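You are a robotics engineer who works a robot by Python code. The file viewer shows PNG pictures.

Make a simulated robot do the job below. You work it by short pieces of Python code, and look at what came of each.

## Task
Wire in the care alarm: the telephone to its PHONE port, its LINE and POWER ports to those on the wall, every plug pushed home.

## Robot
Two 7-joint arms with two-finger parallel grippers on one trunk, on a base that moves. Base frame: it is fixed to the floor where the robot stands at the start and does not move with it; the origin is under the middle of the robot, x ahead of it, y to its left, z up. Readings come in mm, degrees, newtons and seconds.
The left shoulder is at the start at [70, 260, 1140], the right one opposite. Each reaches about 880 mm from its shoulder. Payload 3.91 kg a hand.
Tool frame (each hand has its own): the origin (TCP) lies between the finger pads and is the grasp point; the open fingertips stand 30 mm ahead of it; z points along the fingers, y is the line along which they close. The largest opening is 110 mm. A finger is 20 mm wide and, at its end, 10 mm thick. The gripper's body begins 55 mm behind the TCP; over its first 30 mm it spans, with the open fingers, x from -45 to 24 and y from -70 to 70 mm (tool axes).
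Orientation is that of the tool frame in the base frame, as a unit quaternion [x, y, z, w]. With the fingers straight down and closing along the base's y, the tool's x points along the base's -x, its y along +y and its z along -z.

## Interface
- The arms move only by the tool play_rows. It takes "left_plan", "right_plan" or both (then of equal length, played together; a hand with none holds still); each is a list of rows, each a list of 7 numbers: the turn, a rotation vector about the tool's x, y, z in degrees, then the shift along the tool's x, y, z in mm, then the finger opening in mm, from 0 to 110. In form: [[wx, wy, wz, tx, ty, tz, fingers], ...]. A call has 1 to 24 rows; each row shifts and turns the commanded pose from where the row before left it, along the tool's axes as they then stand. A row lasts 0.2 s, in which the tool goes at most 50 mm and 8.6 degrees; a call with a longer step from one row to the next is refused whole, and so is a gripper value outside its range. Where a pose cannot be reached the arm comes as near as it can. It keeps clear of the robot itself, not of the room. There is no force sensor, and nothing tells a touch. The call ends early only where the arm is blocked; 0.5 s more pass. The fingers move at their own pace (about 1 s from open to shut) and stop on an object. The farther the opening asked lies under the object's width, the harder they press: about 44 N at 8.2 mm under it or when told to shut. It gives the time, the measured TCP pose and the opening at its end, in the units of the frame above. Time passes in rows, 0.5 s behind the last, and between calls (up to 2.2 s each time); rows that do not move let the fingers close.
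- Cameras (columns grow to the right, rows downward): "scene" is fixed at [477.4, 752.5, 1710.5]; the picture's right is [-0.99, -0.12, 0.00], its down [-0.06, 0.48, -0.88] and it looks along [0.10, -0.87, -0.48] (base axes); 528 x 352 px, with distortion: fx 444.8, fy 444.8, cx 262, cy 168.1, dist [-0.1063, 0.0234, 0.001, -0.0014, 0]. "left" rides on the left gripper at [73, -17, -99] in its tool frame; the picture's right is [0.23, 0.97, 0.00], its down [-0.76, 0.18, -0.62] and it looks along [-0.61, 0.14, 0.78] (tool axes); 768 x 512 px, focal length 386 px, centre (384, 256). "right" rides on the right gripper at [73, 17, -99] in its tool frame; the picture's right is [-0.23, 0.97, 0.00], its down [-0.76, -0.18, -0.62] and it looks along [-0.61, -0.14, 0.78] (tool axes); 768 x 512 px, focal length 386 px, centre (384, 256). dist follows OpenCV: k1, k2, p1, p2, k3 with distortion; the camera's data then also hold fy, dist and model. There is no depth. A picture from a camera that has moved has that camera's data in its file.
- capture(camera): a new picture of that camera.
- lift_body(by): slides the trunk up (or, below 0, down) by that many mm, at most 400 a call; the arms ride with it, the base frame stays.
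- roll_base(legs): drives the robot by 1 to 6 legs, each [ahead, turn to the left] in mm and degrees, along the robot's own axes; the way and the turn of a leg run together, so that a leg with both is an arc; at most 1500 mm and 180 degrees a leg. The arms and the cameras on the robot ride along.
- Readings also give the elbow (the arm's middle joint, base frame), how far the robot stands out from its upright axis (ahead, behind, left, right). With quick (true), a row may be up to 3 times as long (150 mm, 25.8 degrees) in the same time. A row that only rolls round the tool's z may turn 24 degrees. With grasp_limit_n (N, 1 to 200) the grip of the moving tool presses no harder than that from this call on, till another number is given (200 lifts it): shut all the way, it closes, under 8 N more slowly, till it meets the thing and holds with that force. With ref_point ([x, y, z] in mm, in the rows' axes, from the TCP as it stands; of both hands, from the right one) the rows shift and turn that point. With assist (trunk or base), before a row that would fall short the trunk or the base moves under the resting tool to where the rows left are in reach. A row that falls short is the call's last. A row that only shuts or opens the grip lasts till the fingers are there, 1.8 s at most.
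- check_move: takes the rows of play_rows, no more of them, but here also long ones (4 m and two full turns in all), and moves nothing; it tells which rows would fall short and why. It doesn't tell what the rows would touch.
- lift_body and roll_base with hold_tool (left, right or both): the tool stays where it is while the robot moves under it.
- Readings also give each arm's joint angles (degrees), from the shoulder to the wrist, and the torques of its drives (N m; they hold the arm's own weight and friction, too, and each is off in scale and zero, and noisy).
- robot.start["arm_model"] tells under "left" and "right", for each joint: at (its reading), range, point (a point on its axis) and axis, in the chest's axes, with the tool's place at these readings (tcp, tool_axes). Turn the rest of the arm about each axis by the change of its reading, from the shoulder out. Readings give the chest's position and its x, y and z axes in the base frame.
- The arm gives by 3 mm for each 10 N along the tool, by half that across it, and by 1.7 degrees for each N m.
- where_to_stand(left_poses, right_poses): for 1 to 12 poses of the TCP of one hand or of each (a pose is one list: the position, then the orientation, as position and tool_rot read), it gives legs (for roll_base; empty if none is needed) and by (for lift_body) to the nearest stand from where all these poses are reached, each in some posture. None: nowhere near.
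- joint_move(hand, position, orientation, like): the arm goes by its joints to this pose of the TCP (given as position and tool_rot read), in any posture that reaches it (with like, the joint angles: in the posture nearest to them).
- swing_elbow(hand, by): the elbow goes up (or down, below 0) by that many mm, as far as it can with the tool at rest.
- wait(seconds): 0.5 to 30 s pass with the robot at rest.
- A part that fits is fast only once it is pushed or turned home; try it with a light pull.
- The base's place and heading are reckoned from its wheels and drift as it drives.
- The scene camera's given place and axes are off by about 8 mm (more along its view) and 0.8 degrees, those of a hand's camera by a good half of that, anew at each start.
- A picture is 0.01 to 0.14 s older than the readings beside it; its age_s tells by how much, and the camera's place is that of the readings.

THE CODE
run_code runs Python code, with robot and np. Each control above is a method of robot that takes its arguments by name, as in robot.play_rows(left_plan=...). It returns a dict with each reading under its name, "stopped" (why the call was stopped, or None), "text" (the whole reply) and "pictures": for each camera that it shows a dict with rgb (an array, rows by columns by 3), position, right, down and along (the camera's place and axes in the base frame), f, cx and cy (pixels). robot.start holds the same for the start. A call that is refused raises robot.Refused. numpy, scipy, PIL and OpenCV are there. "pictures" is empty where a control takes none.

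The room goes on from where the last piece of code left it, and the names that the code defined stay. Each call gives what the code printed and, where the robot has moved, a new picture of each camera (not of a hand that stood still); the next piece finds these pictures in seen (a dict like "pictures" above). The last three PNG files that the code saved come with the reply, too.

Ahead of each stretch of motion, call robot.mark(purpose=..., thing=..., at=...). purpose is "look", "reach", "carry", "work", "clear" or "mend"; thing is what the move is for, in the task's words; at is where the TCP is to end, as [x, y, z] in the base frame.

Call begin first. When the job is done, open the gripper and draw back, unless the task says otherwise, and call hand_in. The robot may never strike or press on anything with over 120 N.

Request:
begin()

```text
The code runs in /workdir/runs/start0.
time: 0.0
left_position: [316.1, -10.2, 1198.9]
left_tool_rot: [0.0, 1.0, 0.0, 0.001]
left_grip_width: 110.1
left_joint angles: [139.4, 1.7, -79.1, 106.0, -83.7, 50.3, -157.6]
left_joint torques: [15.47, 4.93, 4.74, -3.97, 0.11, 0.02, -0.05]
left_elbow: [313.9, 244.2, 1433.8]
right_position: [334.5, -446.3, 1205.4]
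right_tool_rot: [0.0, 1.0, 0.0, 0.0]
right_grip_width: 110.0
right_joint angles: [4.1, 143.1, 14.1, 115.0, -75.9, 54.5, 127.3]
right_joint torques: [6.3, 10.17, 4.8, -5.77, 0.01, 0.04, -0.02]
right_elbow: [77.6, -481.7, 1447.7]
trunk travel left (down, up): [-650.0, 290.0]
robot x, y, heading: [-1.3, -0.2, 0.1]
stands out: [391.0, 284.0, 323.0, 562.0]
chest position: [0.3, 0.5, 1139.9]
chest axes: [[1.0, 0.0, -0.0001], [0.0, 1.0, 0.0002], [0.0001, -0.0002, 1.0]]
at 0 s; pictures: scene, right, left
```

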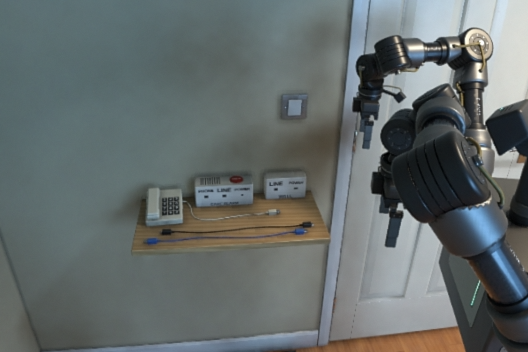

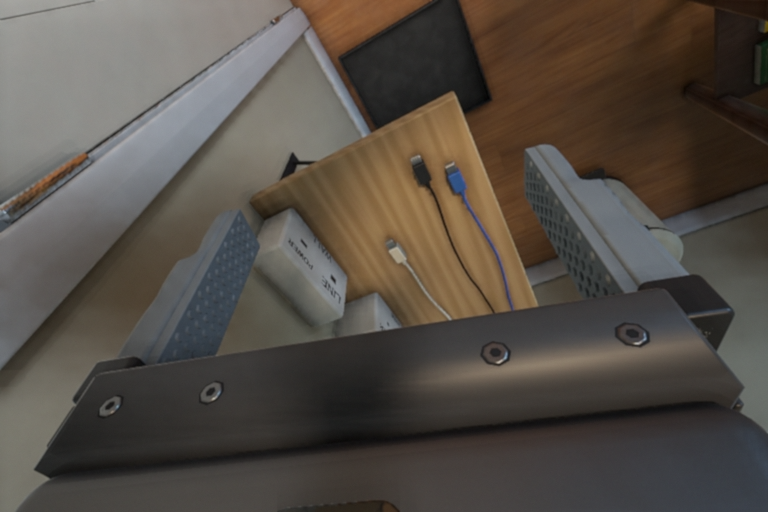

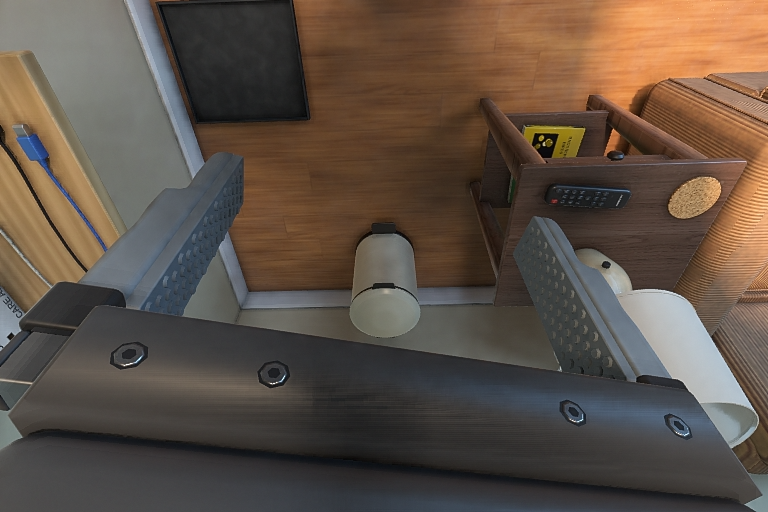

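```python
import cv2, json, os
from PIL import Image
print(robot.start.keys())
for k,p in robot.start['pictures'].items():
    print(k,{a:(b if a!='rgb' else b.shape) for a,b in p.items()})
print(json.dumps(robot.start['arm_model']))
def save(img,name,box=None,s=1):
    if box: img=img[box[1]:box[3],box[0]:box[2]]
    im=Image.fromarray(img)
    if s!=1: im=im.resize((int(im.width*s),int(im.height*s)),Image.BICUBIC)
    im.save(name)
P0=robot.start['pictures']
save(P0['scene']['rgb'],'a.png',(120,150,340,270),6)
save(P0['right']['rgb'],'b.png',(230,80,550,340),4)
print(os.getcwd(),os.listdir('.'))
```

```text
dict_keys(['stopped', 'text', 'time', 'left_position', 'left_tool_rot', 'left_grip_width', 'left_joint angles', 'left_joint torques', 'left_elbow', 'right_position', 'right_tool_rot', 'right_grip_width', 'right_joint angles', 'right_joint torques', 'right_elbow', 'trunk travel left (down, up)', 'robot x, y, heading', 'stands out', 'chest position', 'chest axes', 'pictures', 'arm_model'])
scene {'position': array([ 477.4,  752.5, 1710.5]), 'right': array([-0.9928, -0.1195,  0.    ]), 'down': array([-0.0576,  0.479 , -0.8759]), 'along': array([ 0.1047, -0.8696, -0.4825]), 'f': 444.8, 'cx': 262.0, 'cy': 168.1, 'fy': 444.8, 'dist': array([-0.1063,  0.0234,  0.001 , -0.0014,  0.    ]), 'model': 'radial', 'age_s': 0.07, 'rgb': (352, 528, 3)}
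right {'position': array([ 260.5, -429.8, 1304.1]), 'right': array([2.270e-01, 9.738e-01, 7.000e-04]), 'down': array([ 0.7606, -0.1779,  0.6243]), 'along': array([ 0.6082, -0.1412, -0.7811]), 'f': 386.1, 'cx': 384.0, 'cy': 256.0, 'age_s': 0.037, 'rgb': (512, 768, 3)}
left {'position': array([ 243.4,  -27.9, 1298. ]), 'right': array([-0.2286,  0.9735,  0.0012]), 'down': array([0.761 , 0.178 , 0.6238]), 'along': array([ 0.6071,  0.1435, -0.7815]), 'f': 386.1, 'cx': 384.0, 'cy': 256.0, 'age_s': 0.037, 'rgb': (512, 768, 3)}
{"left": {"at": [139.4, 1.67, -79.09, 106.03, -83.65, 50.3, -157.61], "range": [[-66.0, 170.0], [-23.0, 147.0], [-147.0, 147.0], [2.0, 144.0], [-84.0, 84.0], [-115.0, 115.0], [-172.0, 172.0]], "point": [[69.9, 188.0, 0.0], [69.9, 260.4, 0.0], [143.7, 263.7, 86.2], [312.1, 241.0, 291.7], [260.9, 12.7, 299.3], [316.0, -10.0, 249.8], [316.0, -10.1, 194.8]], "axis": [[0.0, -1.0, 0.0002], [-0.7593, 0.0001, 0.6508], [-0.6505, -0.0293, -0.759], [0.7492, -0.1892, -0.6348], [-0.5907, 0.2429, -0.7695], [0.3808, 0.9247, -0.0005], [0.0, 0.0005, 1.0]], "slides": [false, false, false, false, false, false, false], "tcp": [316.0, -10.1, 59.8], "tool_axes": [[-1.0, -0.0001, 0.0], [-0.0001, 1.0, -0.0005], [0.0, -0.0005, -1.0]]}, "right": {"at": [4.11, 143.09, 14.13, 114.96, -75.95, 54.5, 127.29], "range": [[-66.0, 170.0], [-23.0, 147.0], [-147.0, 147.0], [2.0, 144.0], [-84.0, 84.0], [-115.0, 115.0], [-172.0, 172.0]], "point": [[69.9, -187.6, 0.1], [69.9, -259.9, 0.1], [63.4, -328.1, 90.7], [77.8, -481.1, 308.7], [295.6, -395.5, 301.2], [333.9, -445.7, 256.2], [333.9, -445.7, 201.2]], "axis": [[0.0, -1.0, 0.0002], [-0.9974, 0.0, -0.0718], [-0.0574, -0.6004, 0.7977], [-0.2854, 0.7755, 0.5632], [0.3517, -0.4619, 0.8142], [0.7956, 0.6058, 0.0001], [0.0002, -0.0001, -1.0]], "slides":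 [false, false, false, false, false, false, false], "tcp": [333.9, -445.7, 66.2], "tool_axes": [[-1.0, 0.0, -0.0002], [0.0, 1.0, -0.0001], [0.0002, -0.0001, -1.0]]}}
/workdir/runs/start0 ['now.json', '.link', '.new', 'a.png', '.mark', '.shown', 'printed.txt', 'pics', 'b.png']
at 0 s; pictures: a.png, b.png
```

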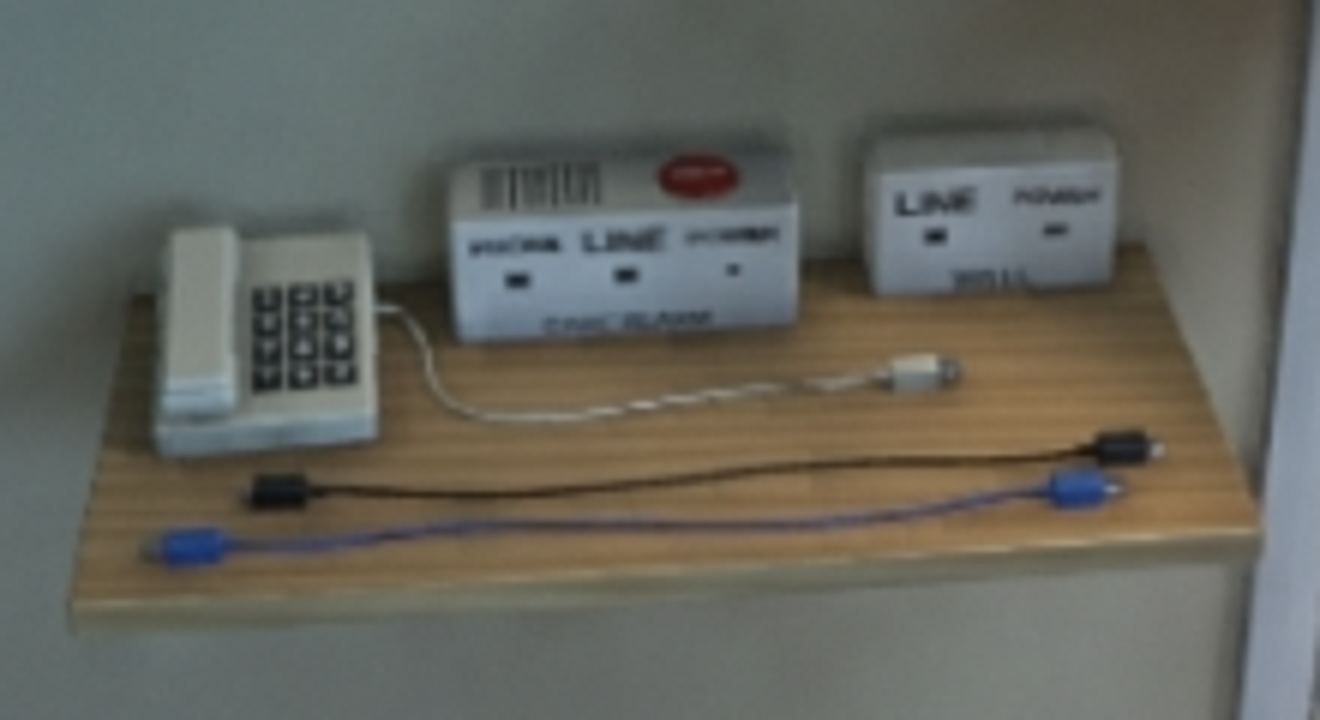

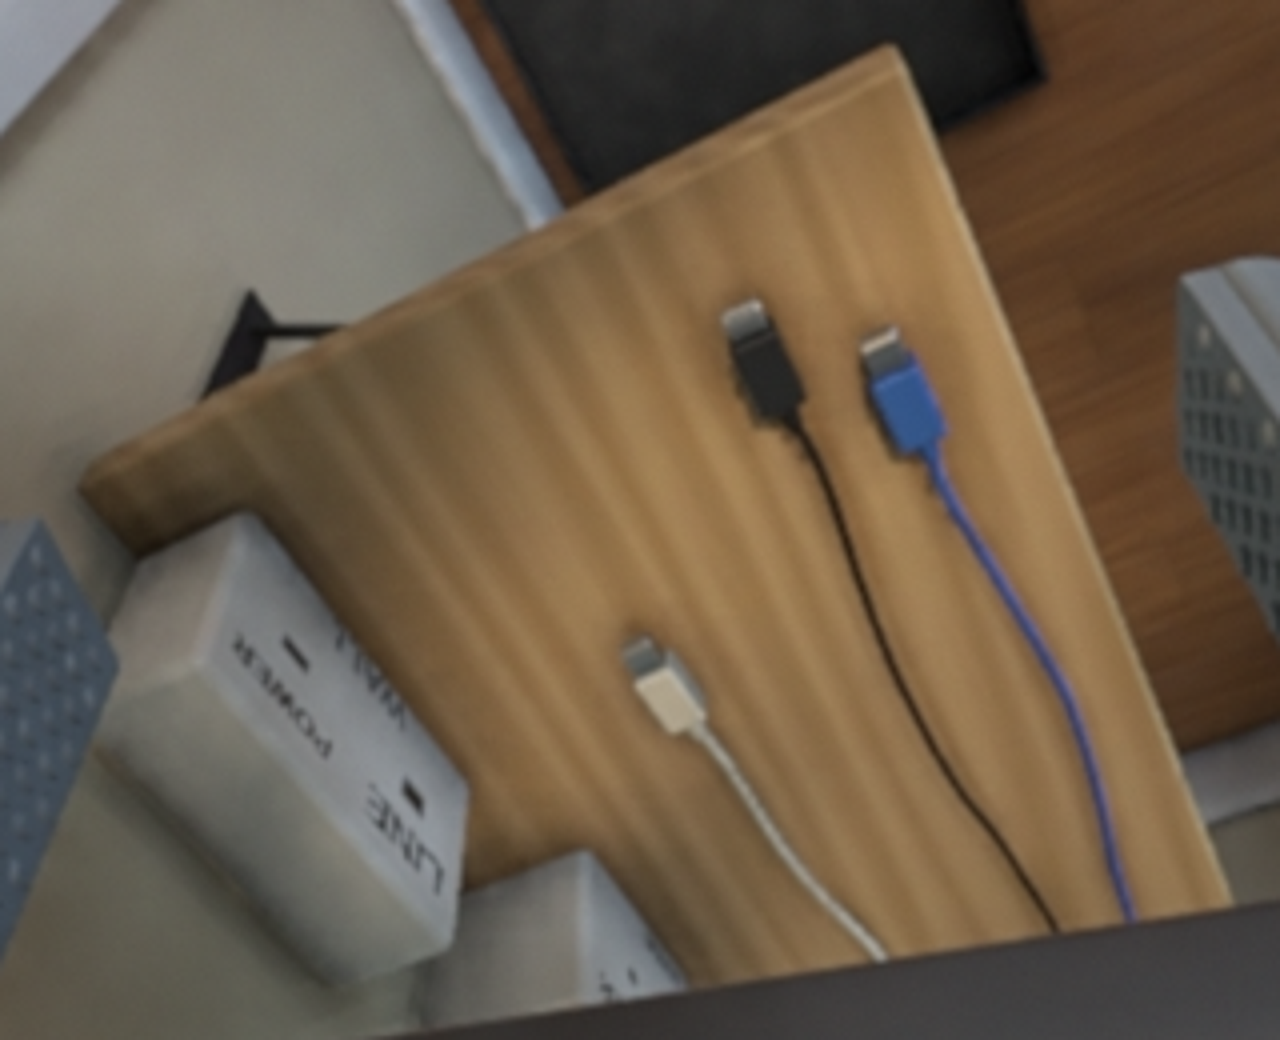

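```python
from scipy.spatial.transform import Rotation as Rot
np.set_printoptions(precision=1,suppress=True,linewidth=160)
def ray(p,u,v):
    if 'dist' in p:
        K=np.array([[p['f'],0,p['cx']],[0,p.get('fy',p['f']),p['cy']],[0,0,1]])
        x,y=cv2.undistortPoints(np.array([[[u,v]]],float),K,np.array(p['dist'],float))[0,0]
    else: x,y=(u-p['cx'])/p['f'],(v-p['cy'])/p['f']
    d=x*np.array(p['right'])+y*np.array(p['down'])+np.array(p['along'])
    return np.array(p['position'],float),d/np.linalg.norm(d)
def proj(p,X):
    d=np.array(X,float)-p['position']
    x,y,z=d@p['right'],d@p['down'],d@p['along']
    x=x/z;y=y/z
    if 'dist' in p:
        k1,k2,p1,p2,k3=p['dist'];r2=x*x+y*y;k=1+k1*r2+k2*r2*r2
        x,y=x*k+2*p1*x*y+p2*(r2+2*x*x),y*k+p1*(r2+2*y*y)+2*p2*x*y
    return np.stack([p['cx']+p['f']*x,p['cy']+p['f']*y],-1)
def tri(*obs):
    A=np.zeros((3,3));b=np.zeros(3);rs=[]
    for p,u,v in obs:
        o,d=ray(p,u,v);M=np.eye(3)-np.outer(d,d);A+=M;b+=M@o;rs.append((o,M))
    X=np.linalg.solve(A,b)
    return X,[round(float(np.linalg.norm(M@(X-o))),1) for o,M in rs]
def onz(p,u,v,z):
    o,d=ray(p,u,v);return o+d*(z-o[2])/d[2]
S,R0,L0=P0['scene'],P0['right'],P0['left']
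s=lambda x,y:(S,120+x/6-.5,150+y/6-.5)
r=lambda x,y:(R0,230+x/4-.5,80+y/4-.5)
print('blue',tri(s(1078,487),r(905,405),(L0,32,147)))
print('blue rl',tri(r(905,405),(L0,32,147)))
print('black',tri(s(1122,445),r(768,378)))
print('white',tri(s(915,372),r(670,700)))
print('shelf front corner',tri(s(1258,528),r(897,47),(L0,31,51)))
print('shelf rear corner',tri(s(1145,245),r(82,488)))
print('wall power',tri(s(1056,229),r(296,653)))
print('wall line',tri(s(936,236),r(413,795)))
print('wallbox top front R',tri(s(1117,163),r(205,665)))
print('wallbox top front L',tri(s(877,173),r(452,945)))
print('wallbox bot front R',tri(s(1112,285),r(248,512)))
print('wallbox bot front L',tri(s(877,296),r(468,780)))
print('alarm bot front R',tri(s(797,326),r(585,850)))
save(L0['rgb'],'a.png',(0,30,160,400),3)
```

```text
blue (array([ 505.3, -388.5,  863.3]), [9.8, 4.9, 9.6])
blue rl (array([ 514.9, -392.4,  856.2]), [4.5, 4.5])
black (array([ 480.2, -431.9,  861.4]), [7.0, 7.0])
white (array([ 597.3, -487.4,  863.1]), [6.9, 6.9])
shelf front corner (array([ 405.3, -377.4,  844.5]), [5.7, 4.4, 8.8])
shelf rear corner (array([ 473.1, -662.4,  849.2]), [7.9, 7.9])
wall power (array([ 525.1, -597.7,  895.7]), [6.8, 6.8])
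wall line (array([ 593.6, -579.7,  896.4]), [5.9, 5.9])
wallbox top front R (array([ 492.3, -605.6,  939.7]), [8.2, 8.2])
wallbox top front L (array([ 626.6, -571.8,  940.6]), [4.8, 4.8])
wallbox bot front R (array([ 492.3, -610. ,  852.3]), [8.6, 8.6])
wallbox bot front L (array([ 626.8, -573.1,  855.2]), [4.7, 4.7])
alarm bot front R (array([ 670.5, -537.2,  855.8]), [6.4, 6.4])
at 0 s; pictures: a.png
```

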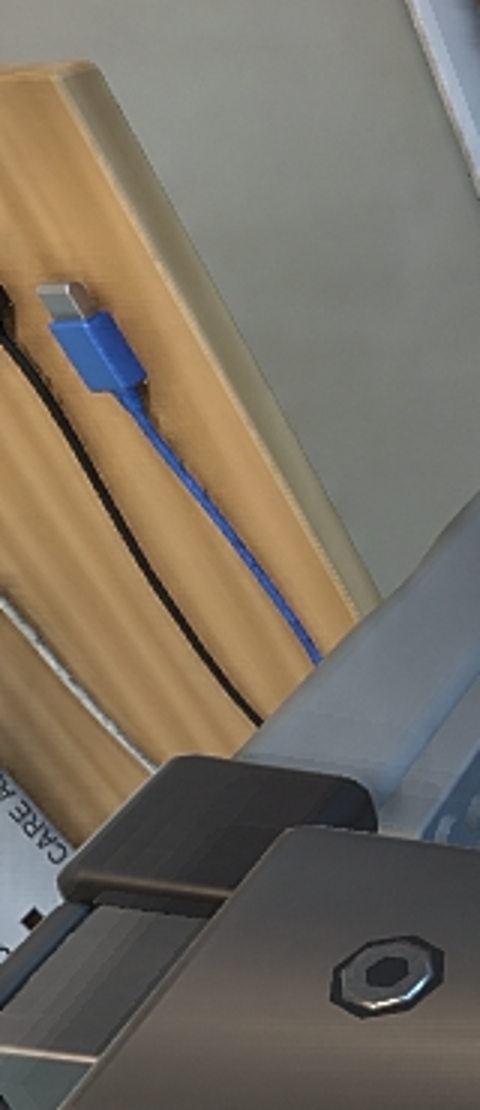

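```python
for n,a,z in [('shelf FL',(72,603),850),('shelf FR',(1258,528),850),('shelf RR',(1145,245),850),('shelf RL',(135,297),850),
 ('blue L',(190,548),858),('blue R',(1078,487),858),('black L',(277,492),858),('black R',(1122,445),858),('white',(915,372),858),
 ('alarm BL',(460,342),850),('alarm BR',(797,326),850),('wall BL',(877,296),850),('wall BR',(1112,285),850),('phone FL',(160,457),850),('phone FR',(378,440),850),('cord',(378,310),865),
 ('aPHONE',(517,280),895),('aLINE',(626,275),895),('aPOWER',(733,270),895),('wLINE',(936,236),895),('wPOWER',(1056,229),895)]:
    print(n,onz(*s(*a),z))
print('floor')
for n,p,u,v in [('tray1',L0,155,3),('tray2',L0,193,123),('tray3',L0,311,121),('tray4',L0,294,0),('corner',L0,243,308),('skirt',L0,232,280),('skirt2',L0,143,30),('skirt3',L0,490,290),('bin',L0,385,235),('table leg',L0,497,283),('table leg2',L0,476,183),
  ('rtray',R0,340,55),('rtray',R0,490,100),('rskirt',R0,368,133),('rskirt',R0,310,25),('sdoor',S,320,345),('sdoor2',S,455,326)]:
    print(n,onz(p,u,v,0))
print(onz(L0,745,162,550),onz(L0,522,163,550))
save(S['rgb'],'a.png',None,2.5)
```

```text
shelf FL [ 995.2 -240.6  850. ]
shelf FR [ 400.9 -375.7  850. ]
shelf RR [ 467.1 -651.2  850. ]
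shelf RL [1063.6 -519.4  850. ]
blue L [ 946.  -281.9  858. ]
blue R [ 496.2 -389.8  858. ]
black L [ 915.8 -333.9  858. ]
black R [ 474.3 -430.2  858. ]
white [ 592.5 -486.4  858. ]
alarm BL [ 858.1 -496.6  850. ]
alarm BR [ 666.7 -536.9  850. ]
wall BL [ 624.  -574.6  850. ]
wall BR [ 485.7 -603.2  850. ]
phone FL [ 993.2 -366.3  850. ]
phone FR [ 879.1 -396.9  850. ]
cord [ 907.1 -501.5  865. ]
aPHONE [ 821.6 -497.2  895. ]
aLINE [ 760.9 -509.9  895. ]
aPOWER [ 701.2 -522.5  895. ]
wLINE [ 589.4 -573.4  895. ]
wPOWER [ 520.1 -589.6  895. ]
floor
tray1 [ 509.4 -627.9    0. ]
tray2 [ 839.7 -547.9    0. ]
tray3 [ 742.2 -161.4    0. ]
tray4 [ 412.6 -246.6    0. ]
corner [1718.4 -377.6    0. ]
skirt [1543.5 -427.3    0. ]
skirt2 [ 587.7 -670.8    0. ]
skirt3 [1336.1  734.3    0. ]
bin [1143.   189.1    0. ]
table leg [1287.8  748.     0. ]
table leg2 [833.5 465.5   0. ]
rtray [ 480.2 -617.9    0. ]
rtray [ 719.  -179.8    0. ]
rskirt [ 734.9 -596.     0. ]
rskirt [ 384.3 -679.8    0. ]
sdoor [ 373.8 -660.6    0. ]
sdoor2 [-294.3 -837.9    0. ]
[410.4 782.8 550. ] [518.2 332.4 550. ]
at 0 s; pictures: a.png
```

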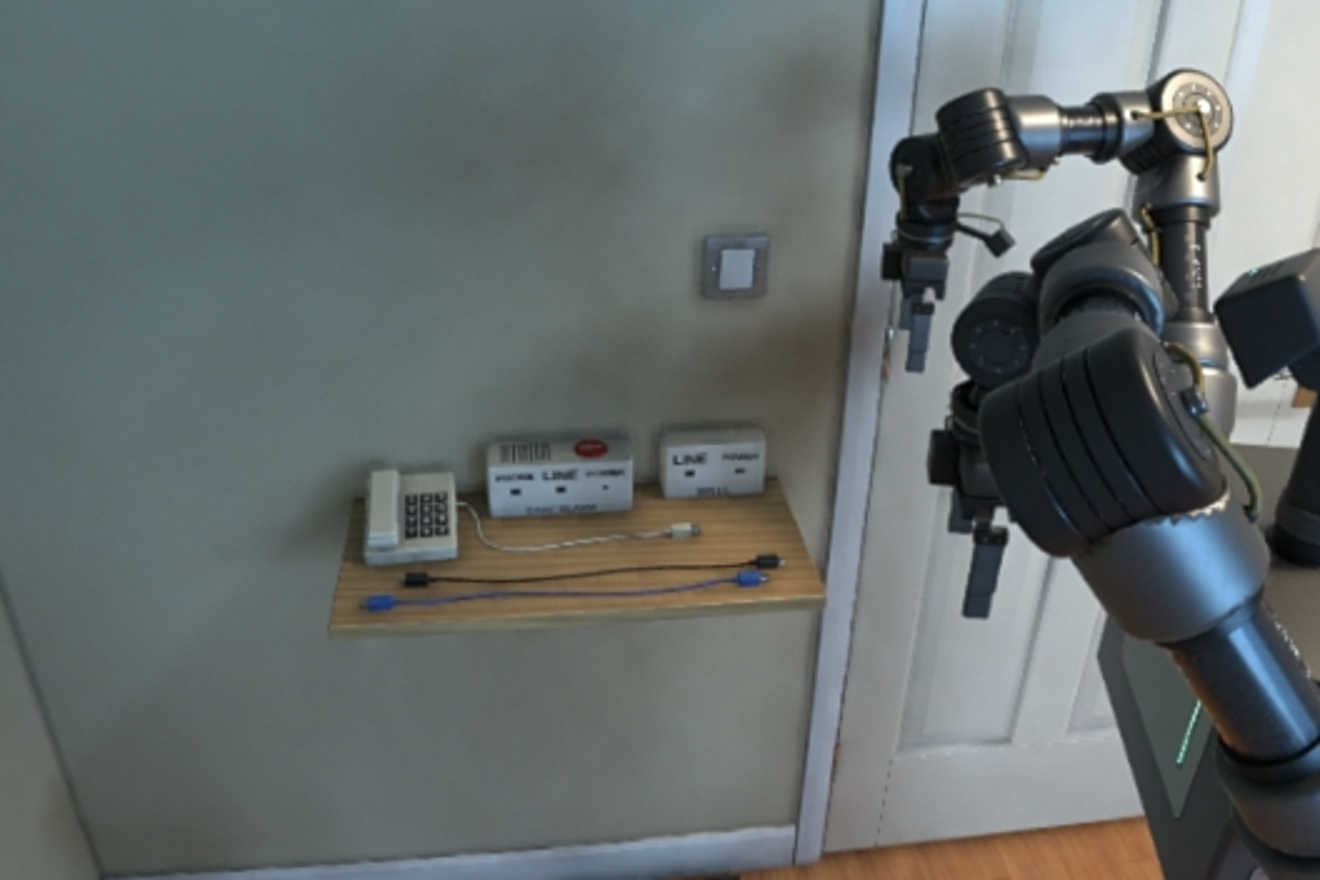

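```python
from scipy.optimize import least_squares
AM=robot.start['arm_model']
def fk(hand,q,full=False):
    m=AM[hand];R=np.eye(3);t=np.zeros(3);pts=[]
    for i in range(7):
        a=np.array(m['axis'][i]);a=a/np.linalg.norm(a);p=np.array(m['point'][i])
        pts.append(R@p+t)
        Ri=Rot.from_rotvec(a*np.radians(q[i]-m['at'][i])).as_matrix()
        t=R@(p-Ri@p)+t;R=R@Ri
    T=R@np.array(m['tcp'])+t;RR=R@np.array(m['tool_axes']).T
    return (T,RR,np.array(pts)) if full else (T,RR)
for h in ['left','right']:
    T,RR,pts=fk(h,np.zeros(7),True);print(h,T,'\n',RR,'\n',pts)
ang=np.radians(13);eU=np.array([np.cos(ang),np.sin(ang),0]);eV=np.array([-np.sin(ang),np.cos(ang),0]);O=np.array([470,-655,0.])
def uv(X): X=np.array(X)-O;return np.array([X@eU,X@eV,X[2]])
def W(u,v,z): return O+u*eU+v*eV+np.array([0,0,z])
for n,u,v in [('leg1',484,100),('leg2',591,97),('leg3',474,184),('tray3',311,121),('tray4',294,0),('bin',384,228),('chair',655,85)]:
    print(n,onz(L0,u,v,0),uv(onz(L0,u,v,0)))
for z in (450,500,550,600):
    print(z,[uv(onz(L0,u,v,z)) for u,v in [(524,165),(745,162),(497,305)]])
for x in (240,260,284,300):
    o,d=ray(S,1099/2.5,655/2.5);o2,d2=ray(S,1160/2.5,878/2.5);print(x,o+d*(x-o[0])/d[0],o2+d2*(x-o2[0])/d2[0])
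print(uv([0,0,0]))
save(S['rgb'],'a.png',(400,130,528,352),5)
```

```text
left [  70.   260.3 -877.9] 
 [[-1.  0. -0.]
 [ 0.  1. -0.]
 [ 0. -0. -1.]] 
 [[  69.9  188.     0. ]
 [  69.9  260.4   -0. ]
 [  70.   260.4 -113.5]
 [ 101.   260.3 -378.4]
 [  70.   260.2 -610.4]
 [  70.   260.2 -687.9]
 [  70.   260.3 -742.9]]
right [  70.  -260.1 -878. ] 
 [[-1.  0.  0.]
 [ 0.  1. -0.]
 [-0. -0. -1.]] 
 [[  69.9 -187.6    0.1]
 [  69.9 -259.9    0.1]
 [  69.9 -259.9 -113.5]
 [ 100.9 -260.  -378.4]
 [  70.  -260.  -610.5]
 [  70.  -260.1 -688. ]
 [  70.  -260.1 -743. ]]
leg1 [545.4 378.8   0. ] [306.  990.3   0. ]
leg2 [457.5 712.7   0. ] [ 295.5 1335.5    0. ]
leg3 [839.1 459.8   0. ] [ 610.4 1003.2    0. ]
tray3 [ 742.2 -161.4    0. ] [376.3 419.8   0. ]
tray4 [ 412.6 -246.6    0. ] [ 35.9 410.8   0. ]
bin [1109.9  177.1    0. ] [810.7 666.9   0. ]
chair [378.  890.7   0. ] [ 258.1 1526.7    0. ]
450 [array([320.7, 995.8, 450. ]), array([ 311.5, 1514.9,  450. ]), array([ 792.3, 1019.8,  450. ])]
500 [array([297.1, 976.1, 500. ]), array([ 288.4, 1464.6,  500. ]), array([740.9, 998.7, 500. ])]
550 [array([273.5, 956.4, 550. ]), array([ 265.3, 1414.4,  550. ]), array([689.5, 977.6, 550. ])]
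600 [array([249.9, 936.7, 600. ]), array([ 242.3, 1364.1,  600. ]), array([638.1, 956.5, 600. ])]
240 [ 240.   135.2 1202. ] [ 240.   313.8 1188.7]
260 [ 260.   187.2 1244.9] [ 260.   350.8 1232.6]
284 [ 284.   249.6 1296.3] [ 284.   395.1 1285.4]
300 [ 300.   291.2 1330.5] [ 300.   424.7 1320.5]
[-310.6  743.9    0. ]
at 0 s; pictures: a.png
```

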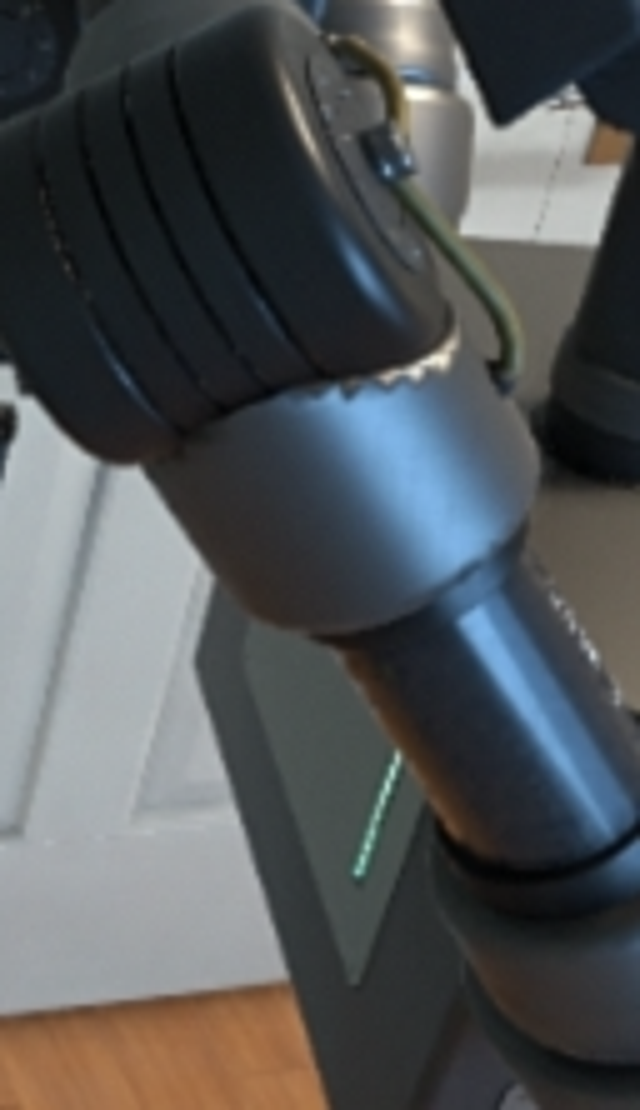

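```python
def toolR(psi,tau):
    # psi: heading (deg, base frame) in which the plug points; tau: lean of the fingers toward it
    d=np.array([np.cos(np.radians(psi)),np.sin(np.radians(psi)),0]);ez=np.array([0,0,1.]);c,s_=np.cos(np.radians(tau)),np.sin(np.radians(tau))
    z=-ez*c+d*s_;x=-d*c-ez*s_
    return np.stack([x,np.cross(z,x),z],1)
def rod(a,th):
    K=np.array([[0,-a[2],a[1]],[a[2],0,-a[0]],[-a[1],a[0],0]]);return np.eye(3)+np.sin(th)*K+(1-np.cos(th))*K@K
MM={h:dict(ax=np.array(AM[h]['axis'])/np.linalg.norm(AM[h]['axis'],axis=1)[:,None],pt=np.array(AM[h]['point']),at=np.array(AM[h]['at']),rg=np.array(AM[h]['range']),tcp=np.array(AM[h]['tcp']),ta=np.array(AM[h]['tool_axes']).T) for h in AM}
def fkj(h,q):
    m=MM[h];R=np.eye(3);t=np.zeros(3);pts=[];axs=[]
    for i in range(7):
        pts.append(R@m['pt'][i]+t);axs.append(R@m['ax'][i])
        Ri=rod(m['ax'][i],np.radians(q[i]-m['at'][i]));t=R@(m['pt'][i]-Ri@m['pt'][i])+t;R=R@Ri
    T=R@m['tcp']+t;pts=np.array(pts);axs=np.array(axs)
    J=np.vstack([np.cross(axs,T-pts).T/300,axs.T])
    return T,R@m['ta'],J,pts
def ik(h,T,R,q,n=40,k=0.15):
    m=MM[h];q=np.array(q,float);lo,hi=m['rg'].T
    for it in range(n):
        T1,R1,J,pts=fkj(h,q)
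        e=np.r_[(T-T1)/300,Rot.from_matrix(R@R1.T).as_rotvec()]
        Jp=J.T@np.linalg.inv(J@J.T+1e-3*np.eye(6))
        g=np.exp(-(q-lo)/15)-np.exp(-(hi-q)/15)
        dq=Jp@e+(np.eye(7)-Jp@J)@g*(k*5 if it<n-4 else 0)
        dq*=min(1,0.3/(np.abs(dq).max()+1e-9))
        q=np.clip(q+np.degrees(dq),lo,hi)
    T1,R1,J,pts=fkj(h,q)
    err=np.linalg.norm(T-T1)+np.degrees(Rot.from_matrix(R@R1.T).magnitude())*3
    return q,err,np.minimum(q-lo,hi-q).min(),pts
def tochest(b,T,R):
    Rb=rod([0,0,1],np.radians(b[2]));return Rb.T@(T-np.array([b[0],b[1],b[3]])),Rb.T@R
tau=20
keys=[(157,137,883,-160),(378,100,925,-77),(547,256,883,13),(316,100,925,-77),(85,252,883,-172),(135,75,925,-77),(506,212,883,13),(255,100,925,-77),(55,218,883,-167),(63,75,925,-77)]
def evalb(b,q0,h='right',vb=False,tau=20):
    q=q0;worst=1e9;prev=None;mv=1e9
    for k in keys:
        k=np.array(k,float)
        for a in ([1] if prev is None else [.33,.66,1]):
            kk=k if prev is None else prev+(k-prev)*a
            T,R=tochest(b,W(*kk[:3]),toolR(kk[3],tau))
            q,err,mg,pts=ik(h,T,R,q,40 if prev is None else 12)
            worst=min(worst,mg if err<2 else -err)
        el=uv(rod([0,0,1],np.radians(b[2]))@pts[3]+np.array([b[0],b[1],b[3]]));mv=min(mv,el[1])
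        if vb: print(k,q,round(err,1),round(mg),'elbow',el)
        prev=k
    return round(worst),round(mv)
import time;t=time.time()
seeds=[AM['right']['at'],[0,40,0,90,0,0,0],[60,60,-60,90,0,-40,0],[-20,90,60,90,0,-60,0],[20,110,60,90,-40,60,0]]
for b in [(200,25,13,1140),(200,25,13,1300),(250,35,13,1400),(120,0,0,1140),(120,0,0,1300),(150,0,-15,1200)]:
    print(b,[evalb(b,q) for q in seeds])
print(time.time()-t)
```

```text
(200, 25, 13, 1140) [(-467, 104), (-272, 138), (-345, 84), (-631, 86), (-272, 138)]
(200, 25, 13, 1300) [(-617, 94), (-352, 84), (-352, 84), (-703, 86), (-352, 84)]
(250, 35, 13, 1400) [(-775, 132), (-367, 82), (-367, 82), (-723, 92), (-1030, 200)]
(120, 0, 0, 1140) [(-482, 99), (-348, 80), (-348, 80), (-775, 72), (-448, 126)]
(120, 0, 0, 1300) [(-657, 84), (-434, 74), (-434, 74), (-836, 76), (-533, 111)]
(150, 0, -15, 1200) [(-546, 95), (-231, 287), (-502, 113), (-856, 80), (-627, 119)]
7.812728643417358
at 0 s; pictures: none, as the robot has not moved
```

```python
print(evalb((200,25,13,1140),seeds[1],vb=True))
rng=np.random.default_rng(0)
def sols(h,b,k,tau=20,N=25):
    T,R=tochest(b,W(*k[:3]),toolR(k[3],tau));lo,hi=MM[h]['rg'].T;out=[]
    for i in range(N):
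        q,err,mg,pts=ik(h,T,R,rng.uniform(lo,hi),50)
        if err<2 and not any(np.abs(q-o[0]).max()<15 for o in out):
            out.append((q,mg,uv(rod([0,0,1],np.radians(b[2]))@pts[3]+np.array([b[0],b[1],b[3]]))))
    return sorted(out,key=lambda o:-o[1])
for k in keys:
    print(k)
    for o in sols('right',(200,25,13,1200),k)[:4]: print('   ',o[0],round(o[1]),o[2])
```

```text
[ 157.  137.  883. -160.] [-27.4 124.  -14.6 114.6 -56.2  19.4 -67.8] 0.0 23 elbow [  80.9  145.5 1308.8]
[378. 100. 925. -77.] [ -46.4  135.5    8.1   90.5  -53.8   12.6 -147.6] 0.0 12 elbow [ 178.6  201.2 1306.2]
[547. 256. 883.  13.] [ -61.7  147.   -22.7   85.3   21.2   13.  -172. ] 272.0 0 elbow [ 247.2  247.3 1262.3]
[316. 100. 925. -77.] [ -36.3  130.1    1.8  103.3  -55.2    5.7 -145.8] 0.0 17 elbow [ 129.4  174.7 1319.2]
[  85.  252.  883. -172.] [-21.5 122.6 -15.2 141.2 -53.2   9.5 -35.3] 0.0 3 elbow [  59.8  140.2 1312.7]
[135.  75. 925. -77.] [   3.   125.1  -40.   126.1  -51.    -7.6 -153.5] 0.0 18 elbow [ -27.1  142.5 1342.7]
[506. 212. 883.  13.] [ -61.1  147.   -30.7   88.    28.6   11.  -172. ] 253.5 0 elbow [ 243.   244.  1266.1]
[255. 100. 925. -77.] [ -24.8  126.6   -8.2  114.2  -55.5    0.1 -144.8] 0.0 20 elbow [  80.7  156.9 1329. ]
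[  55.  218.  883. -167.] [-12.9 123.  -29.3 140.2 -52.3   6.6 -48.3] 0.0 4 elbow [  29.3  137.7 1322.7]
[ 63.  75. 925. -77.] [  18.9  128.4  -58.9  132.1  -48.2  -11.9 -160.7] 0.0 11 elbow [ -94.6  150.5 1348.3]
(-272, 138)
(157, 137, 883, -160)
    [101.5  14.5 116.7 111.7  45.2  15.1 -42.3] 30 [ 314.8  341.8 1258.3]
    [-41.3 124.5 -13.2 111.7 -45.3  15.1 -65.3] 22 [ 120.1  147.6 1337.1]
    [-48.6 138.7 -26.8 112.8 -20.2  18.  -59. ] 8 [ 184.2  202.9 1361.3]
(378, 100, 925, -77)
    [101.6   4.3 113.9  89.6  45.1   9.7 -97.8] 27 [ 330.   406.6 1263.3]
    [ -55.   134.7    9.4   89.1  -48.5    8.5 -145.1] 11 [ 198.3  198.  1330.1]
    [ 111.    59.9 -131.6   83.8  -75.6   -5.7 -157.9] 8 [ 163.2  147.7 1256.4]
(547, 256, 883, 13)
    [  90.2   47.9 -106.4   69.6  -56.3   -2.   113. ] 28 [ 235.4  202.3 1192.4]
    [  41.9    9.2   26.7   76.7  -11.1 -100.5  -17.2] 14 [228.5 389.  942.3]
    [  41.4   10.5   19.    76.6   13.2 -100.5  -34.5] 14 [226.9 384.4 942. ]
(316, 100, 925, -77)
    [ 103.6    4.8  113.8  102.3   43.8    2.2 -108. ] 28 [ 327.   403.5 1276.1]
    [ -46.2  128.2    4.5  101.7  -50.7    0.4 -144.2] 19 [ 151.5  167.6 1341.4]
    [ 115.5   69.6 -131.3   97.5  -80.6  -11.6 -153.8] 3 [ 107.4  116.8 1248.1]
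(85, 252, 883, -172)
    [102.5   9.9 121.4 136.6  43.4   0.5 -42.1] 7 [ 322.8  372.2 1264.4]
    [-37.6 117.3  -7.9 136.7 -51.5   0.9 -36.3] 7 [  87.6  125.  1315.8]
(135, 75, 925, -77)
    [ 110.3   22.3  110.6  123.9   43.9  -15.1 -141.4] 20 [ 281.7  293.1 1308. ]
    [  -6.6  119.4  -39.7  123.9  -45.4  -15.2 -153. ] 19 [   2.8  124.1 1365.1]
(506, 212, 883, 13)
    [  90.1   56.6 -105.5   76.1  -56.3   -3.2  110.1] 28 [ 193.3  164.  1192.5]
    [  39.7   10.1   34.9   82.1  -13.4 -104.2  -23. ] 11 [215.2 379.5 931.9]
    [  38.1   13.5   22.3   81.6   20.4 -104.4  -45.3] 11 [207.9 363.6 930.4]
    [  89.1    1.1  102.9   71.7   71.6  -16.  -162.6] 9 [ 337.5  425.7 1187.1]
(255, 100, 925, -77)
    [ 105.4    7.4  113.3  112.8   43.4   -4.8 -118.2] 30 [ 321.4  386.3 1286.8]
    [ -35.6  122.9   -4.4  112.2  -52.    -6.4 -143.9] 24 [ 103.6  144.5 1347.9]
(55, 218, 883, -167)
    [101.6  16.5 118.6 135.7  42.6  -1.9 -53.3] 8 [ 310.7  330.1 1257.4]
    [-26.5 115.5 -23.  135.8 -51.4  -1.6 -48.6] 8 [  53.1  116.5 1323.3]
    [ 13.3  96.4 -38.8 136.3 -82.5  -0.1 -47.5] 2 [ -22.    85.1 1228.1]
(63, 75, 925, -77)
    [ 117.9   33.6  107.9  129.7   42.   -20.4 -157.3] 14 [ 228.7  229.7 1331.7]
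    [  10.2  121.7  -62.2  129.8  -39.6  -20.3 -160.9] 11 [ -57.1  127.1 1375.6]
at 0 s; pictures: none, as the robot has not moved
```

```python
t=time.time()
sd={'down':[20,10,20,90,0,-80,90],'down2':[0,30,-20,90,0,-70,90],'B':[101,14,117,112,45,15,-42],'C':[-41,124,-13,111,-45,15,-65],'D':[111,60,-131,100,-70,-5,-100],'start':AM['right']['at']}
for b in [(230,30,13),(150,0,0),(100,-20,-20),(180,20,-10)]:
  for z in (1050,1200,1420):
    print(b,z,{n:evalb(b+(z,),q) for n,q in sd.items()})
print(time.time()-t)
for k in keys:
    print(k)
    for o in sols('right',(200,25,13,1420),k)[:4]: print('   ',o[0],round(o[1]),o[2])
```

```text
(230, 30, 13) 1050 {'down': (-1181, 112), 'down2': (-1181, 102), 'B': (-29, 292), 'C': (-244, 169), 'D': (-813, 84), 'start': (-461, 133)}
(230, 30, 13) 1200 {'down': (-402, 226), 'down2': (-402, 226), 'B': (2, 202), 'C': (-254, 112), 'D': (-275, 83), 'start': (-465, 88)}
(230, 30, 13) 1420 {'down': (0, 289), 'down2': (0, 289), 'B': (18, 309), 'C': (-465, 83), 'D': (-377, 82), 'start': (-794, 89)}
(150, 0, 0) 1050 {'down': (-881, 68), 'down2': (-881, 68), 'B': (-51, 314), 'C': (-429, 149), 'D': (-370, 90), 'start': (-466, 122)}
(150, 0, 0) 1200 {'down': (-402, 217), 'down2': (-402, 217), 'B': (-83, 311), 'C': (-435, 100), 'D': (-363, 64), 'start': (-535, 78)}
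(150, 0, 0) 1420 {'down': (-80, 272), 'down2': (-80, 272), 'B': (-1619, 114), 'C': (-636, 116), 'D': (-260, 76), 'start': (-780, 88)}
(100, -20, -20) 1050 {'down': (-1383, 168), 'down2': (-1383, 168), 'B': (-312, 283), 'C': (-722, 111), 'D': (-385, 151), 'start': (-626, 119)}
(100, -20, -20) 1200 {'down': (-257, 237), 'down2': (-257, 237), 'B': (-287, 280), 'C': (-751, 109), 'D': (-396, 115), 'start': (-663, 119)}
(100, -20, -20) 1420 {'down': (-1662, 206), 'down2': (-1662, 192), 'B': (-286, 286), 'C': (-911, 107), 'D': (-441, 134), 'start': (-815, 118)}
(180, 20, -10) 1050 {'down': (-787, 81), 'down2': (-787, 81), 'B': (-178, 296), 'C': (-504, 152), 'D': (-354, 114), 'start': (-462, 134)}
(180, 20, -10) 1200 {'down': (-373, 234), 'down2': (-373, 234), 'B': (-175, 296), 'C': (-527, 115), 'D': (-533, 144), 'start': (-532, 95)}
(180, 20, -10) 1420 {'down': (-101, 295), 'down2': (-101, 295), 'B': (-214, 297), 'C': (-714, 130), 'D': (-291, 93), 'start': (-758, 103)}
29.147180318832397
(157, 137, 883, -160)
    [ 64.6  13.6 121.9  80.6  56.6  -0.7 -12.1] 25 [ 279.6  348.8 1250.4]
    [  56.2   66.9 -107.7   79.9  -59.6   -2.6  -82.8] 24 [ 100.5  126.8 1314.7]
    [   0.7   14.9   43.7   85.8  -16.9 -109.9  143.6] 5 [ -13.2  345.5 1060.1]
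    [  -2.9   19.6   29.3   85.8   17.7 -109.9  122.9] 5 [ -31.1  321.8 1067.8]
(378, 100, 925, -77)
    [ 21.   23.   12.1  66.4  31.  -85.3  39.6] 30 [ 111.9  309.3 1108.1]
    [ 67.1   6.4 105.8  62.1  49.1  -6.3 -65.5] 29 [ 300.   391.9 1267.3]
    [ 18.5  28.   16.9  67.8 -21.2 -86.1  86.5] 29 [  92.5  277.9 1116.5]
    [  76.1   49.9 -127.    61.9  -49.7   -6.8 -160. ] 12 [ 210.3  189.8 1338.9]
(547, 256, 883, 13)
    [ 38.   18.7  10.9  36.8 -25.5 -56.1   5. ] 35 [ 203.6  336.5 1158. ]
    [ 37.7  11.8  24.6  40.8  -6.2 -61.7 -21.5] 35 [ 206.9  373.4 1146.2]
    [ 39.7   8.2  31.6  40.7   7.6 -61.5 -39. ] 31 [ 218.   393.3 1150.6]
    [ 61.9  31.  -98.9  31.  -37.1   4.9  95.9] 29 [ 257.5  294.5 1255.7]
(316, 100, 925, -77)
    [ 68.2   4.5 111.2  77.6  46.1 -13.6 -77.1] 27 [ 304.   405.2 1270.6]
    [ 11.   27.5  28.8  76.6 -51.3 -88.5 107.9] 26 [  49.3  275.5 1102.4]
    [  9.3  25.1  28.1  79.9 -32.1 -89.8  90.4] 25 [  41.   289.8 1092.2]
    [  9.9  23.   16.7  80.2  29.4 -89.9  40.3] 25 [  48.3  307.1 1085.5]
(85, 252, 883, -172)
    [  47.1   69.2 -103.4  104.7  -56.7  -14.7  -53.8] 27 [  74.   120.2 1304.4]
    [ 63.3   2.3 127.  104.6  57.3 -14.9 -10.2] 20 [ 288.4  423.2 1234. ]
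(135, 75, 925, -77)
    [  61.6   12.2  116.8   98.8   51.4  -36.4 -100.7] 30 [ 273.5  356.4 1234.8]
    [ -6.5  10.8  56.4 101.2 -22.4 -90.   57.7] 25 [ -65.   367.2 1053.5]
    [ -8.5  12.9  42.5 100.9  28.  -90.1  21.9] 25 [ -71.4  358.5 1056.4]
    [-25.4  54.3  18.1  95.4 -75.1 -52.3 165. ] 7 [-104.9  150.3 1215.1]
(506, 212, 883, 13)
    [ 31.5  19.5  22.2  46.  -28.5 -61.5  -0.8] 43 [ 168.7  326.  1134.2]
    [ 58.7  41.4 -92.6  43.1 -36.9  -0.1  92.6] 41 [ 218.9  236.  1260.8]
    [ 32.4  12.7  32.6  49.5  -9.4 -66.6 -25.9] 36 [ 177.9  363.7 1125.7]
    [ 39.1   6.3  44.8  47.8  21.1 -64.3 -63.6] 29 [ 212.4  400.1 1143.7]
(255, 100, 925, -77)
    [ 67.1   4.4 113.4  88.6  46.3 -22.  -85.1] 27 [ 300.8  406.2 1263. ]
    [  0.2  19.9  31.8  91.7  -6.  -91.8  64.2] 23 [ -12.7  319.3 1069.8]
    [  0.   20.4  27.4  91.6  10.9 -91.8  51.7] 23 [ -12.6  318.1 1070.3]
    [  1.4  19.9  36.9  90.6 -28.  -91.9  80.6] 23 [  -6.7  317.  1071.3]
(55, 218, 883, -167)
    [ 40.7  73.7 -99.3 104.1 -54.8 -16.3 -64.1] 29 [  44.2  108.6 1314.3]
    [ 60.4   6.8 126.3 103.8  57.6 -17.2 -18.7] 21 [ 275.1  393.8 1220.2]
    [ -19.3    9.2   31.7  106.5   19.2 -113.2  130.1] 2 [-137.7  386.6 1061.2]
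(63, 75, 925, -77)
    [  57.4   17.6  120.6  103.7   56.3  -44.4 -111.8] 26 [ 248.3  323.4 1216.7]
    [ -8.1   3.8  64.7 106.6  -2.8 -88.6  29.8] 26 [ -80.3  410.1 1046.2]
    [ -9.1   4.7  59.5 106.4  14.9 -88.6  17.4] 26 [ -84.2  406.  1047.3]
    [ -6.6   3.9  70.5 106.1 -22.9 -88.7  43.8] 26 [ -73.   408.6 1045.7]
at 0 s; pictures: none, as the robot has not moved
```

```python
def arc(L,th):
    t_=np.radians(th);return (L*np.sin(t_)/t_,L*(1-np.cos(t_))/t_,th)
B=[64,14,122,81,57,0,-12]
for L,th in [(240,20),(240,28),(280,28),(240,33),(200,33),(280,33),(240,40),(200,40)]:
    b=arc(L,th);Rb=rod([0,0,1],np.radians(th))
    print(L,th,uv([b[0],b[1],0])[:2],'elbow lateral V',round(uv(Rb@[70,-640,0]+[b[0],b[1],0])[1]),[(z,evalb(b+(z,),B)) for z in (1300,1360,1420)])
for U,V,hd in [(-40,730,-77),(-100,730,-70),(-150,700,-77)]:
    p=W(U,V,0);print('left',U,V,hd,[(z,evalb((p[0],p[1],hd,z),[100,14,-117,100,-45,15,42],'left')) for z in (1140,1250,1350)])
print(evalb(arc(240,30)+(1400,),B,vb=True))
```

```text
240 20 [-72.2 731.4] elbow lateral V 105 [(1300, (8, 187)), (1360, (16, 227)), (1420, (16, 303))]
240 28 [-73.  748.1] elbow lateral V 148 [(1300, (1, 192)), (1360, (9, 234)), (1420, (12, 326))]
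280 28 [-33.4 748.8] elbow lateral V 149 [(1300, (-28, 170)), (1360, (3, 221)), (1420, (7, 323))]
240 33 [-74.4 758.4] elbow lateral V 181 [(1300, (-4, 200)), (1360, (2, 262)), (1420, (8, 359))]
200 33 [-113.7  756. ] elbow lateral V 179 [(1300, (7, 219)), (1360, (8, 270)), (1420, (11, 358))]
280 33 [-35.  760.8] elbow lateral V 183 [(1300, (-43, 189)), (1360, (-23, 259)), (1420, (7, 355))]
240 40 [-77.2 772.6] elbow lateral V 234 [(1300, (-11, 227)), (1360, (-25, 312)), (1420, (5, 372))]
200 40 [-116.1  767.8] elbow lateral V 229 [(1300, (4, 236)), (1360, (2, 314)), (1420, (7, 372))]
left -40 730 -77 [(1140, (-132, 291)), (1250, (-104, 283)), (1350, (-20, 307))]
left -100 730 -70 [(1140, (-82, 326)), (1250, (-34, 318)), (1350, (11, 333))]
left -150 700 -77 [(1140, (-64, 291)), (1250, (-27, 279)), (1350, (11, 292))]
[ 157.  137.  883. -160.] [ 51.3  37.3 130.4  84.1  63.1 -10.2 -24.8] 0.0 17 elbow [ 344.   348.4 1205.4]
[378. 100. 925. -77.] [ 62.3  27.1 113.4  77.3  53.4 -20.1 -81.8] 0.0 31 elbow [ 396.1  417.3 1238.7]
[547. 256. 883.  13.] [  50.6   13.9   88.7   61.1   59.5  -53.2 -129.6] 0.0 25 elbow [ 371.2  489.6 1172.3]
[316. 100. 925. -77.] [ 60.9  28.2 117.1  86.9  54.2 -26.9 -91.5] 0.0 30 elbow [ 390.1  409.8 1231.9]
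[  85.  252.  883. -172.] [ 49.3  28.6 136.3 107.4  66.8 -23.1 -28.3] 0.0 11 elbow [ 347.3  399.7 1173.1]
[135.  75. 925. -77.] [  44.5   39.8  129.5   95.7   65.6  -44.6 -115.8] 0.0 17 elbow [ 317.   327.3 1189.9]
[506. 212. 883.  13.] [  45.8   17.8   87.7   62.5   62.1  -60.3 -133. ] 0.0 22 elbow [ 353.1  458.8 1156.3]
[255. 100. 925. -77.] [  57.9   30.6  120.7   93.8   56.6  -33.7 -100.5] 0.0 26 elbow [ 377.3  392.9 1220.7]
[  55.  218.  883. -167.] [ 43.5  32.  137.2 103.6  68.2 -25.1 -34.3] 0.0 10 elbow [ 321.5  372.6 1159.9]
[ 63.  75. 925. -77.] [  32.4   42.5  136.5   95.6   73.7  -51.9 -124.8] 0.0 10 elbow [ 266.4  300.5 1164.7]
(10, 301)
at 0 s; pictures: none, as the robot has not moved
```

```python
def pose7(T,R): return [float(x) for x in T]+[float(x) for x in Rot.from_matrix(R).as_quat()]
ps=[pose7(W(*k[:3]),toolR(k[3],20)) for k in keys]
for kw in ('left_poses','right_poses'):
    try: print(kw,robot.where_to_stand(**{kw:ps})['text'])
    except Exception as e: print(e)
BL=[100,14,-117,100,-45,15,42]
for U,V,hd in [(-200,720,-77),(-200,680,-77),(-250,680,-77),(-250,650,-70),(-220,700,-65),(-250,620,-60)]:
    p=W(U,V,0);print('left',U,V,hd,[(z,evalb((p[0],p[1],hd,z),BL,'left')) for z in (1250,1300,1350,1400)])
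p=W(-200,700,0)
print(evalb((p[0],p[1],-77,1340),BL,'left',vb=True))
```

```text
left_poses legs: [[0.0, -26.6], [167.7, 0.0], [0.0, -33.4]]
by: 0.0
right_poses legs: [[0.0, 14.0], [309.2, 0.0], [0.0, -14.0]]
by: 0.0
left -200 720 -77 [(1250, (7, 312)), (1300, (14, 315)), (1350, (20, 322)), (1400, (14, 336))]
left -200 680 -77 [(1250, (1, 283)), (1300, (8, 286)), (1350, (16, 295)), (1400, (25, 311))]
left -250 680 -77 [(1250, (12, 306)), (1300, (17, 308)), (1350, (21, 316)), (1400, (-1291, 245))]
left -250 650 -70 [(1250, (11, 304)), (1300, (17, 306)), (1350, (23, 315)), (1400, (4, 329))]
left -220 700 -65 [(1250, (13, 340)), (1300, (10, 343)), (1350, (4, 350)), (1400, (-1743, 362))]
left -250 620 -60 [(1250, (11, 313)), (1300, (17, 316)), (1350, (13, 325)), (1400, (6, 340))]
[ 157.  137.  883. -160.] [  74.1   43.8 -105.8   70.2  -49.4   14.4   35.7] 0.0 35 elbow [ 300.7  349.9 1251.2]
[378. 100. 925. -77.] [ 71.2  56.4 -93.7  59.3 -48.1  -0.3  93.4] 0.0 36 elbow [ 358.6  408.3 1262.5]
[547. 256. 883.  13.] [ 46.8  60.5 -54.8  42.9 -63.  -28.2 151.2] 0.0 21 elbow [ 377.   465.7 1210.2]
[316. 100. 925. -77.] [ 64.4  55.6 -79.7  69.3 -54.4 -12.5  97.3] 0.0 30 elbow [ 355.4  412.2 1241.7]
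[  85.  252.  883. -172.] [  69.6   50.1 -102.7   99.7  -50.4   -2.2   39.7] 0.0 34 elbow [ 331.1  383.  1240.9]
[135.  75. 925. -77.] [ 74.2  40.2 -95.9  79.9 -55.4 -21.1 124.5] 0.0 29 elbow [ 281.2  333.9 1252.7]
[506. 212. 883.  13.] [ 48.4  53.9 -46.8  39.9 -65.5 -37.8 149.3] 0.0 18 elbow [ 352.5  435.4 1195.5]
[255. 100. 925. -77.] [ 64.2  52.9 -79.5  77.2 -56.6 -19.  105.9] 0.0 27 elbow [ 343.8  400.3 1235.1]
[  55.  218.  883. -167.] [  71.    44.4 -103.2   95.   -49.6   -2.    46.3] 0.0 34 elbow [ 303.4  356.7 1238.4]
[ 63.  75. 925. -77.] [ 75.1  32.5 -97.3  80.9 -58.2 -24.3 133.4] 0.0 26 elbow [ 237.6  306.6 1250.1]
(17, 307)
at 0 s; pictures: scene
```

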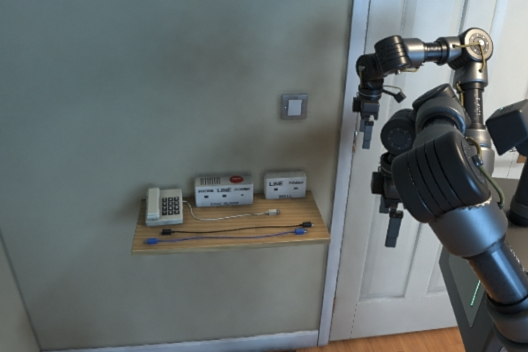

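```python
keys=[(165,139,881,-160),(378,100,922,-77),(540,256,881,13),(316,100,922,-77),(92,252,881,-172),(135,75,922,-77),(500,212,881,13),(255,100,922,-77),(62,218,881,-167),(63,75,922,-77)]
for L,th in [(80,-77),(100,-77),(100,-85),(130,-85),(130,-92),(160,-92)]:
    b=arc(L,th)
    cl=[]
    for hw,fr in [(250,284),(290,300)]:
        m=1e9
        for a in np.linspace(.02,1,30):
            bb=arc(L*a,th*a);c=rod([0,0,1],np.radians(bb[2])).T@(W(20,411,0)-[bb[0],bb[1],0])
            m=min(m,np.hypot(max(abs(c[0])-fr,0),max(abs(c[1])-hw,0)))
        cl.append(round(m))
    print(L,th,uv([b[0],b[1],0])[:2],'tray clearance',cl,[(z,evalb(b+(z,),BL,'left',tau=15)) for z in (1250,1300,1340,1380)])
```

```text
80 -77 [-264.5  685.9] tray clearance [23, 0] [(1250, (14, 306)), (1300, (13, 306)), (1340, (-4, 309)), (1380, (-71, 315))]
100 -77 [-252.9  671.4] tray clearance [7, 0] [(1250, (12, 292)), (1300, (17, 292)), (1340, (19, 296)), (1380, (-19, 302))]
100 -85 [-259.   668.9] tray clearance [12, 0] [(1250, (10, 278)), (1300, (15, 278)), (1340, (19, 282)), (1380, (13, 289))]
130 -85 [-243.5  646.4] tray clearance [0, 0] [(1250, (3, 255)), (1300, (6, 256)), (1340, (13, 260)), (1380, (18, 269))]
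130 -92 [-250.6  644.1] tray clearance [1, 0] [(1250, (0, 250)), (1300, (-10, 252)), (1340, (-3, 260)), (1380, (15, 269))]
160 -92 [-236.8  621.1] tray clearance [0, 0] [(1250, (-6, 224)), (1300, (-23, 227)), (1340, (-32, 235)), (1380, (3, 249))]
at 0 s; pictures: none, as the robot has not moved
```

```python
def legs2(legs,N=20):
    x=y=th=0;out=[]
    for L,d in legs:
        for i in range(N):
            th+=d/N/2;x+=L/N*np.cos(np.radians(th));y+=L/N*np.sin(np.radians(th));th+=d/N/2;out.append((x,y,th))
    return out
for legs in ([[0,-45],[90,-35]],[[0,-45],[110,-35]],[[0,-50],[120,-27]],[[0,-50],[140,-27]],[[0,-55],[130,-25]]):
    path=legs2(legs);b=path[-1];cl=[]
    for hw,fr in [(250,284),(290,300)]:
        m=1e9
        for bb in path:
            c=rod([0,0,1],np.radians(bb[2])).T@(W(20,411,0)-[bb[0],bb[1],0])
            m=min(m,np.hypot(max(abs(c[0])-fr,0),max(abs(c[1])-hw,0)))
        cl.append(round(m))
    print(legs,uv([b[0],b[1],0])[:2],'tray clearance',cl,[(z,evalb(b+(z,),BL,'left',tau=15)) for z in (1280,1310,1340)])
```

```text
[[0, -45], [90, -35]] [-288.4  658.2] tray clearance [34, 0] [(1280, (19, 295)), (1310, (18, 296)), (1340, (7, 298))]
[[0, -45], [110, -35]] [-283.5  639.1] tray clearance [23, 0] [(1280, (17, 281)), (1310, (20, 283)), (1340, (19, 286))]
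[[0, -50], [120, -27]] [-282.9  628.3] tray clearance [19, 0] [(1280, (17, 280)), (1310, (20, 281)), (1340, (21, 285))]
[[0, -50], [140, -27]] [-278.2  609.1] tray clearance [12, 0] [(1280, (13, 266)), (1310, (17, 268)), (1340, (20, 271))]
[[0, -55], [130, -25]] [-289.3  616.7] tray clearance [29, 0] [(1280, (15, 272)), (1310, (19, 274)), (1340, (21, 277))]
at 0 s; pictures: none, as the robot has not moved
```

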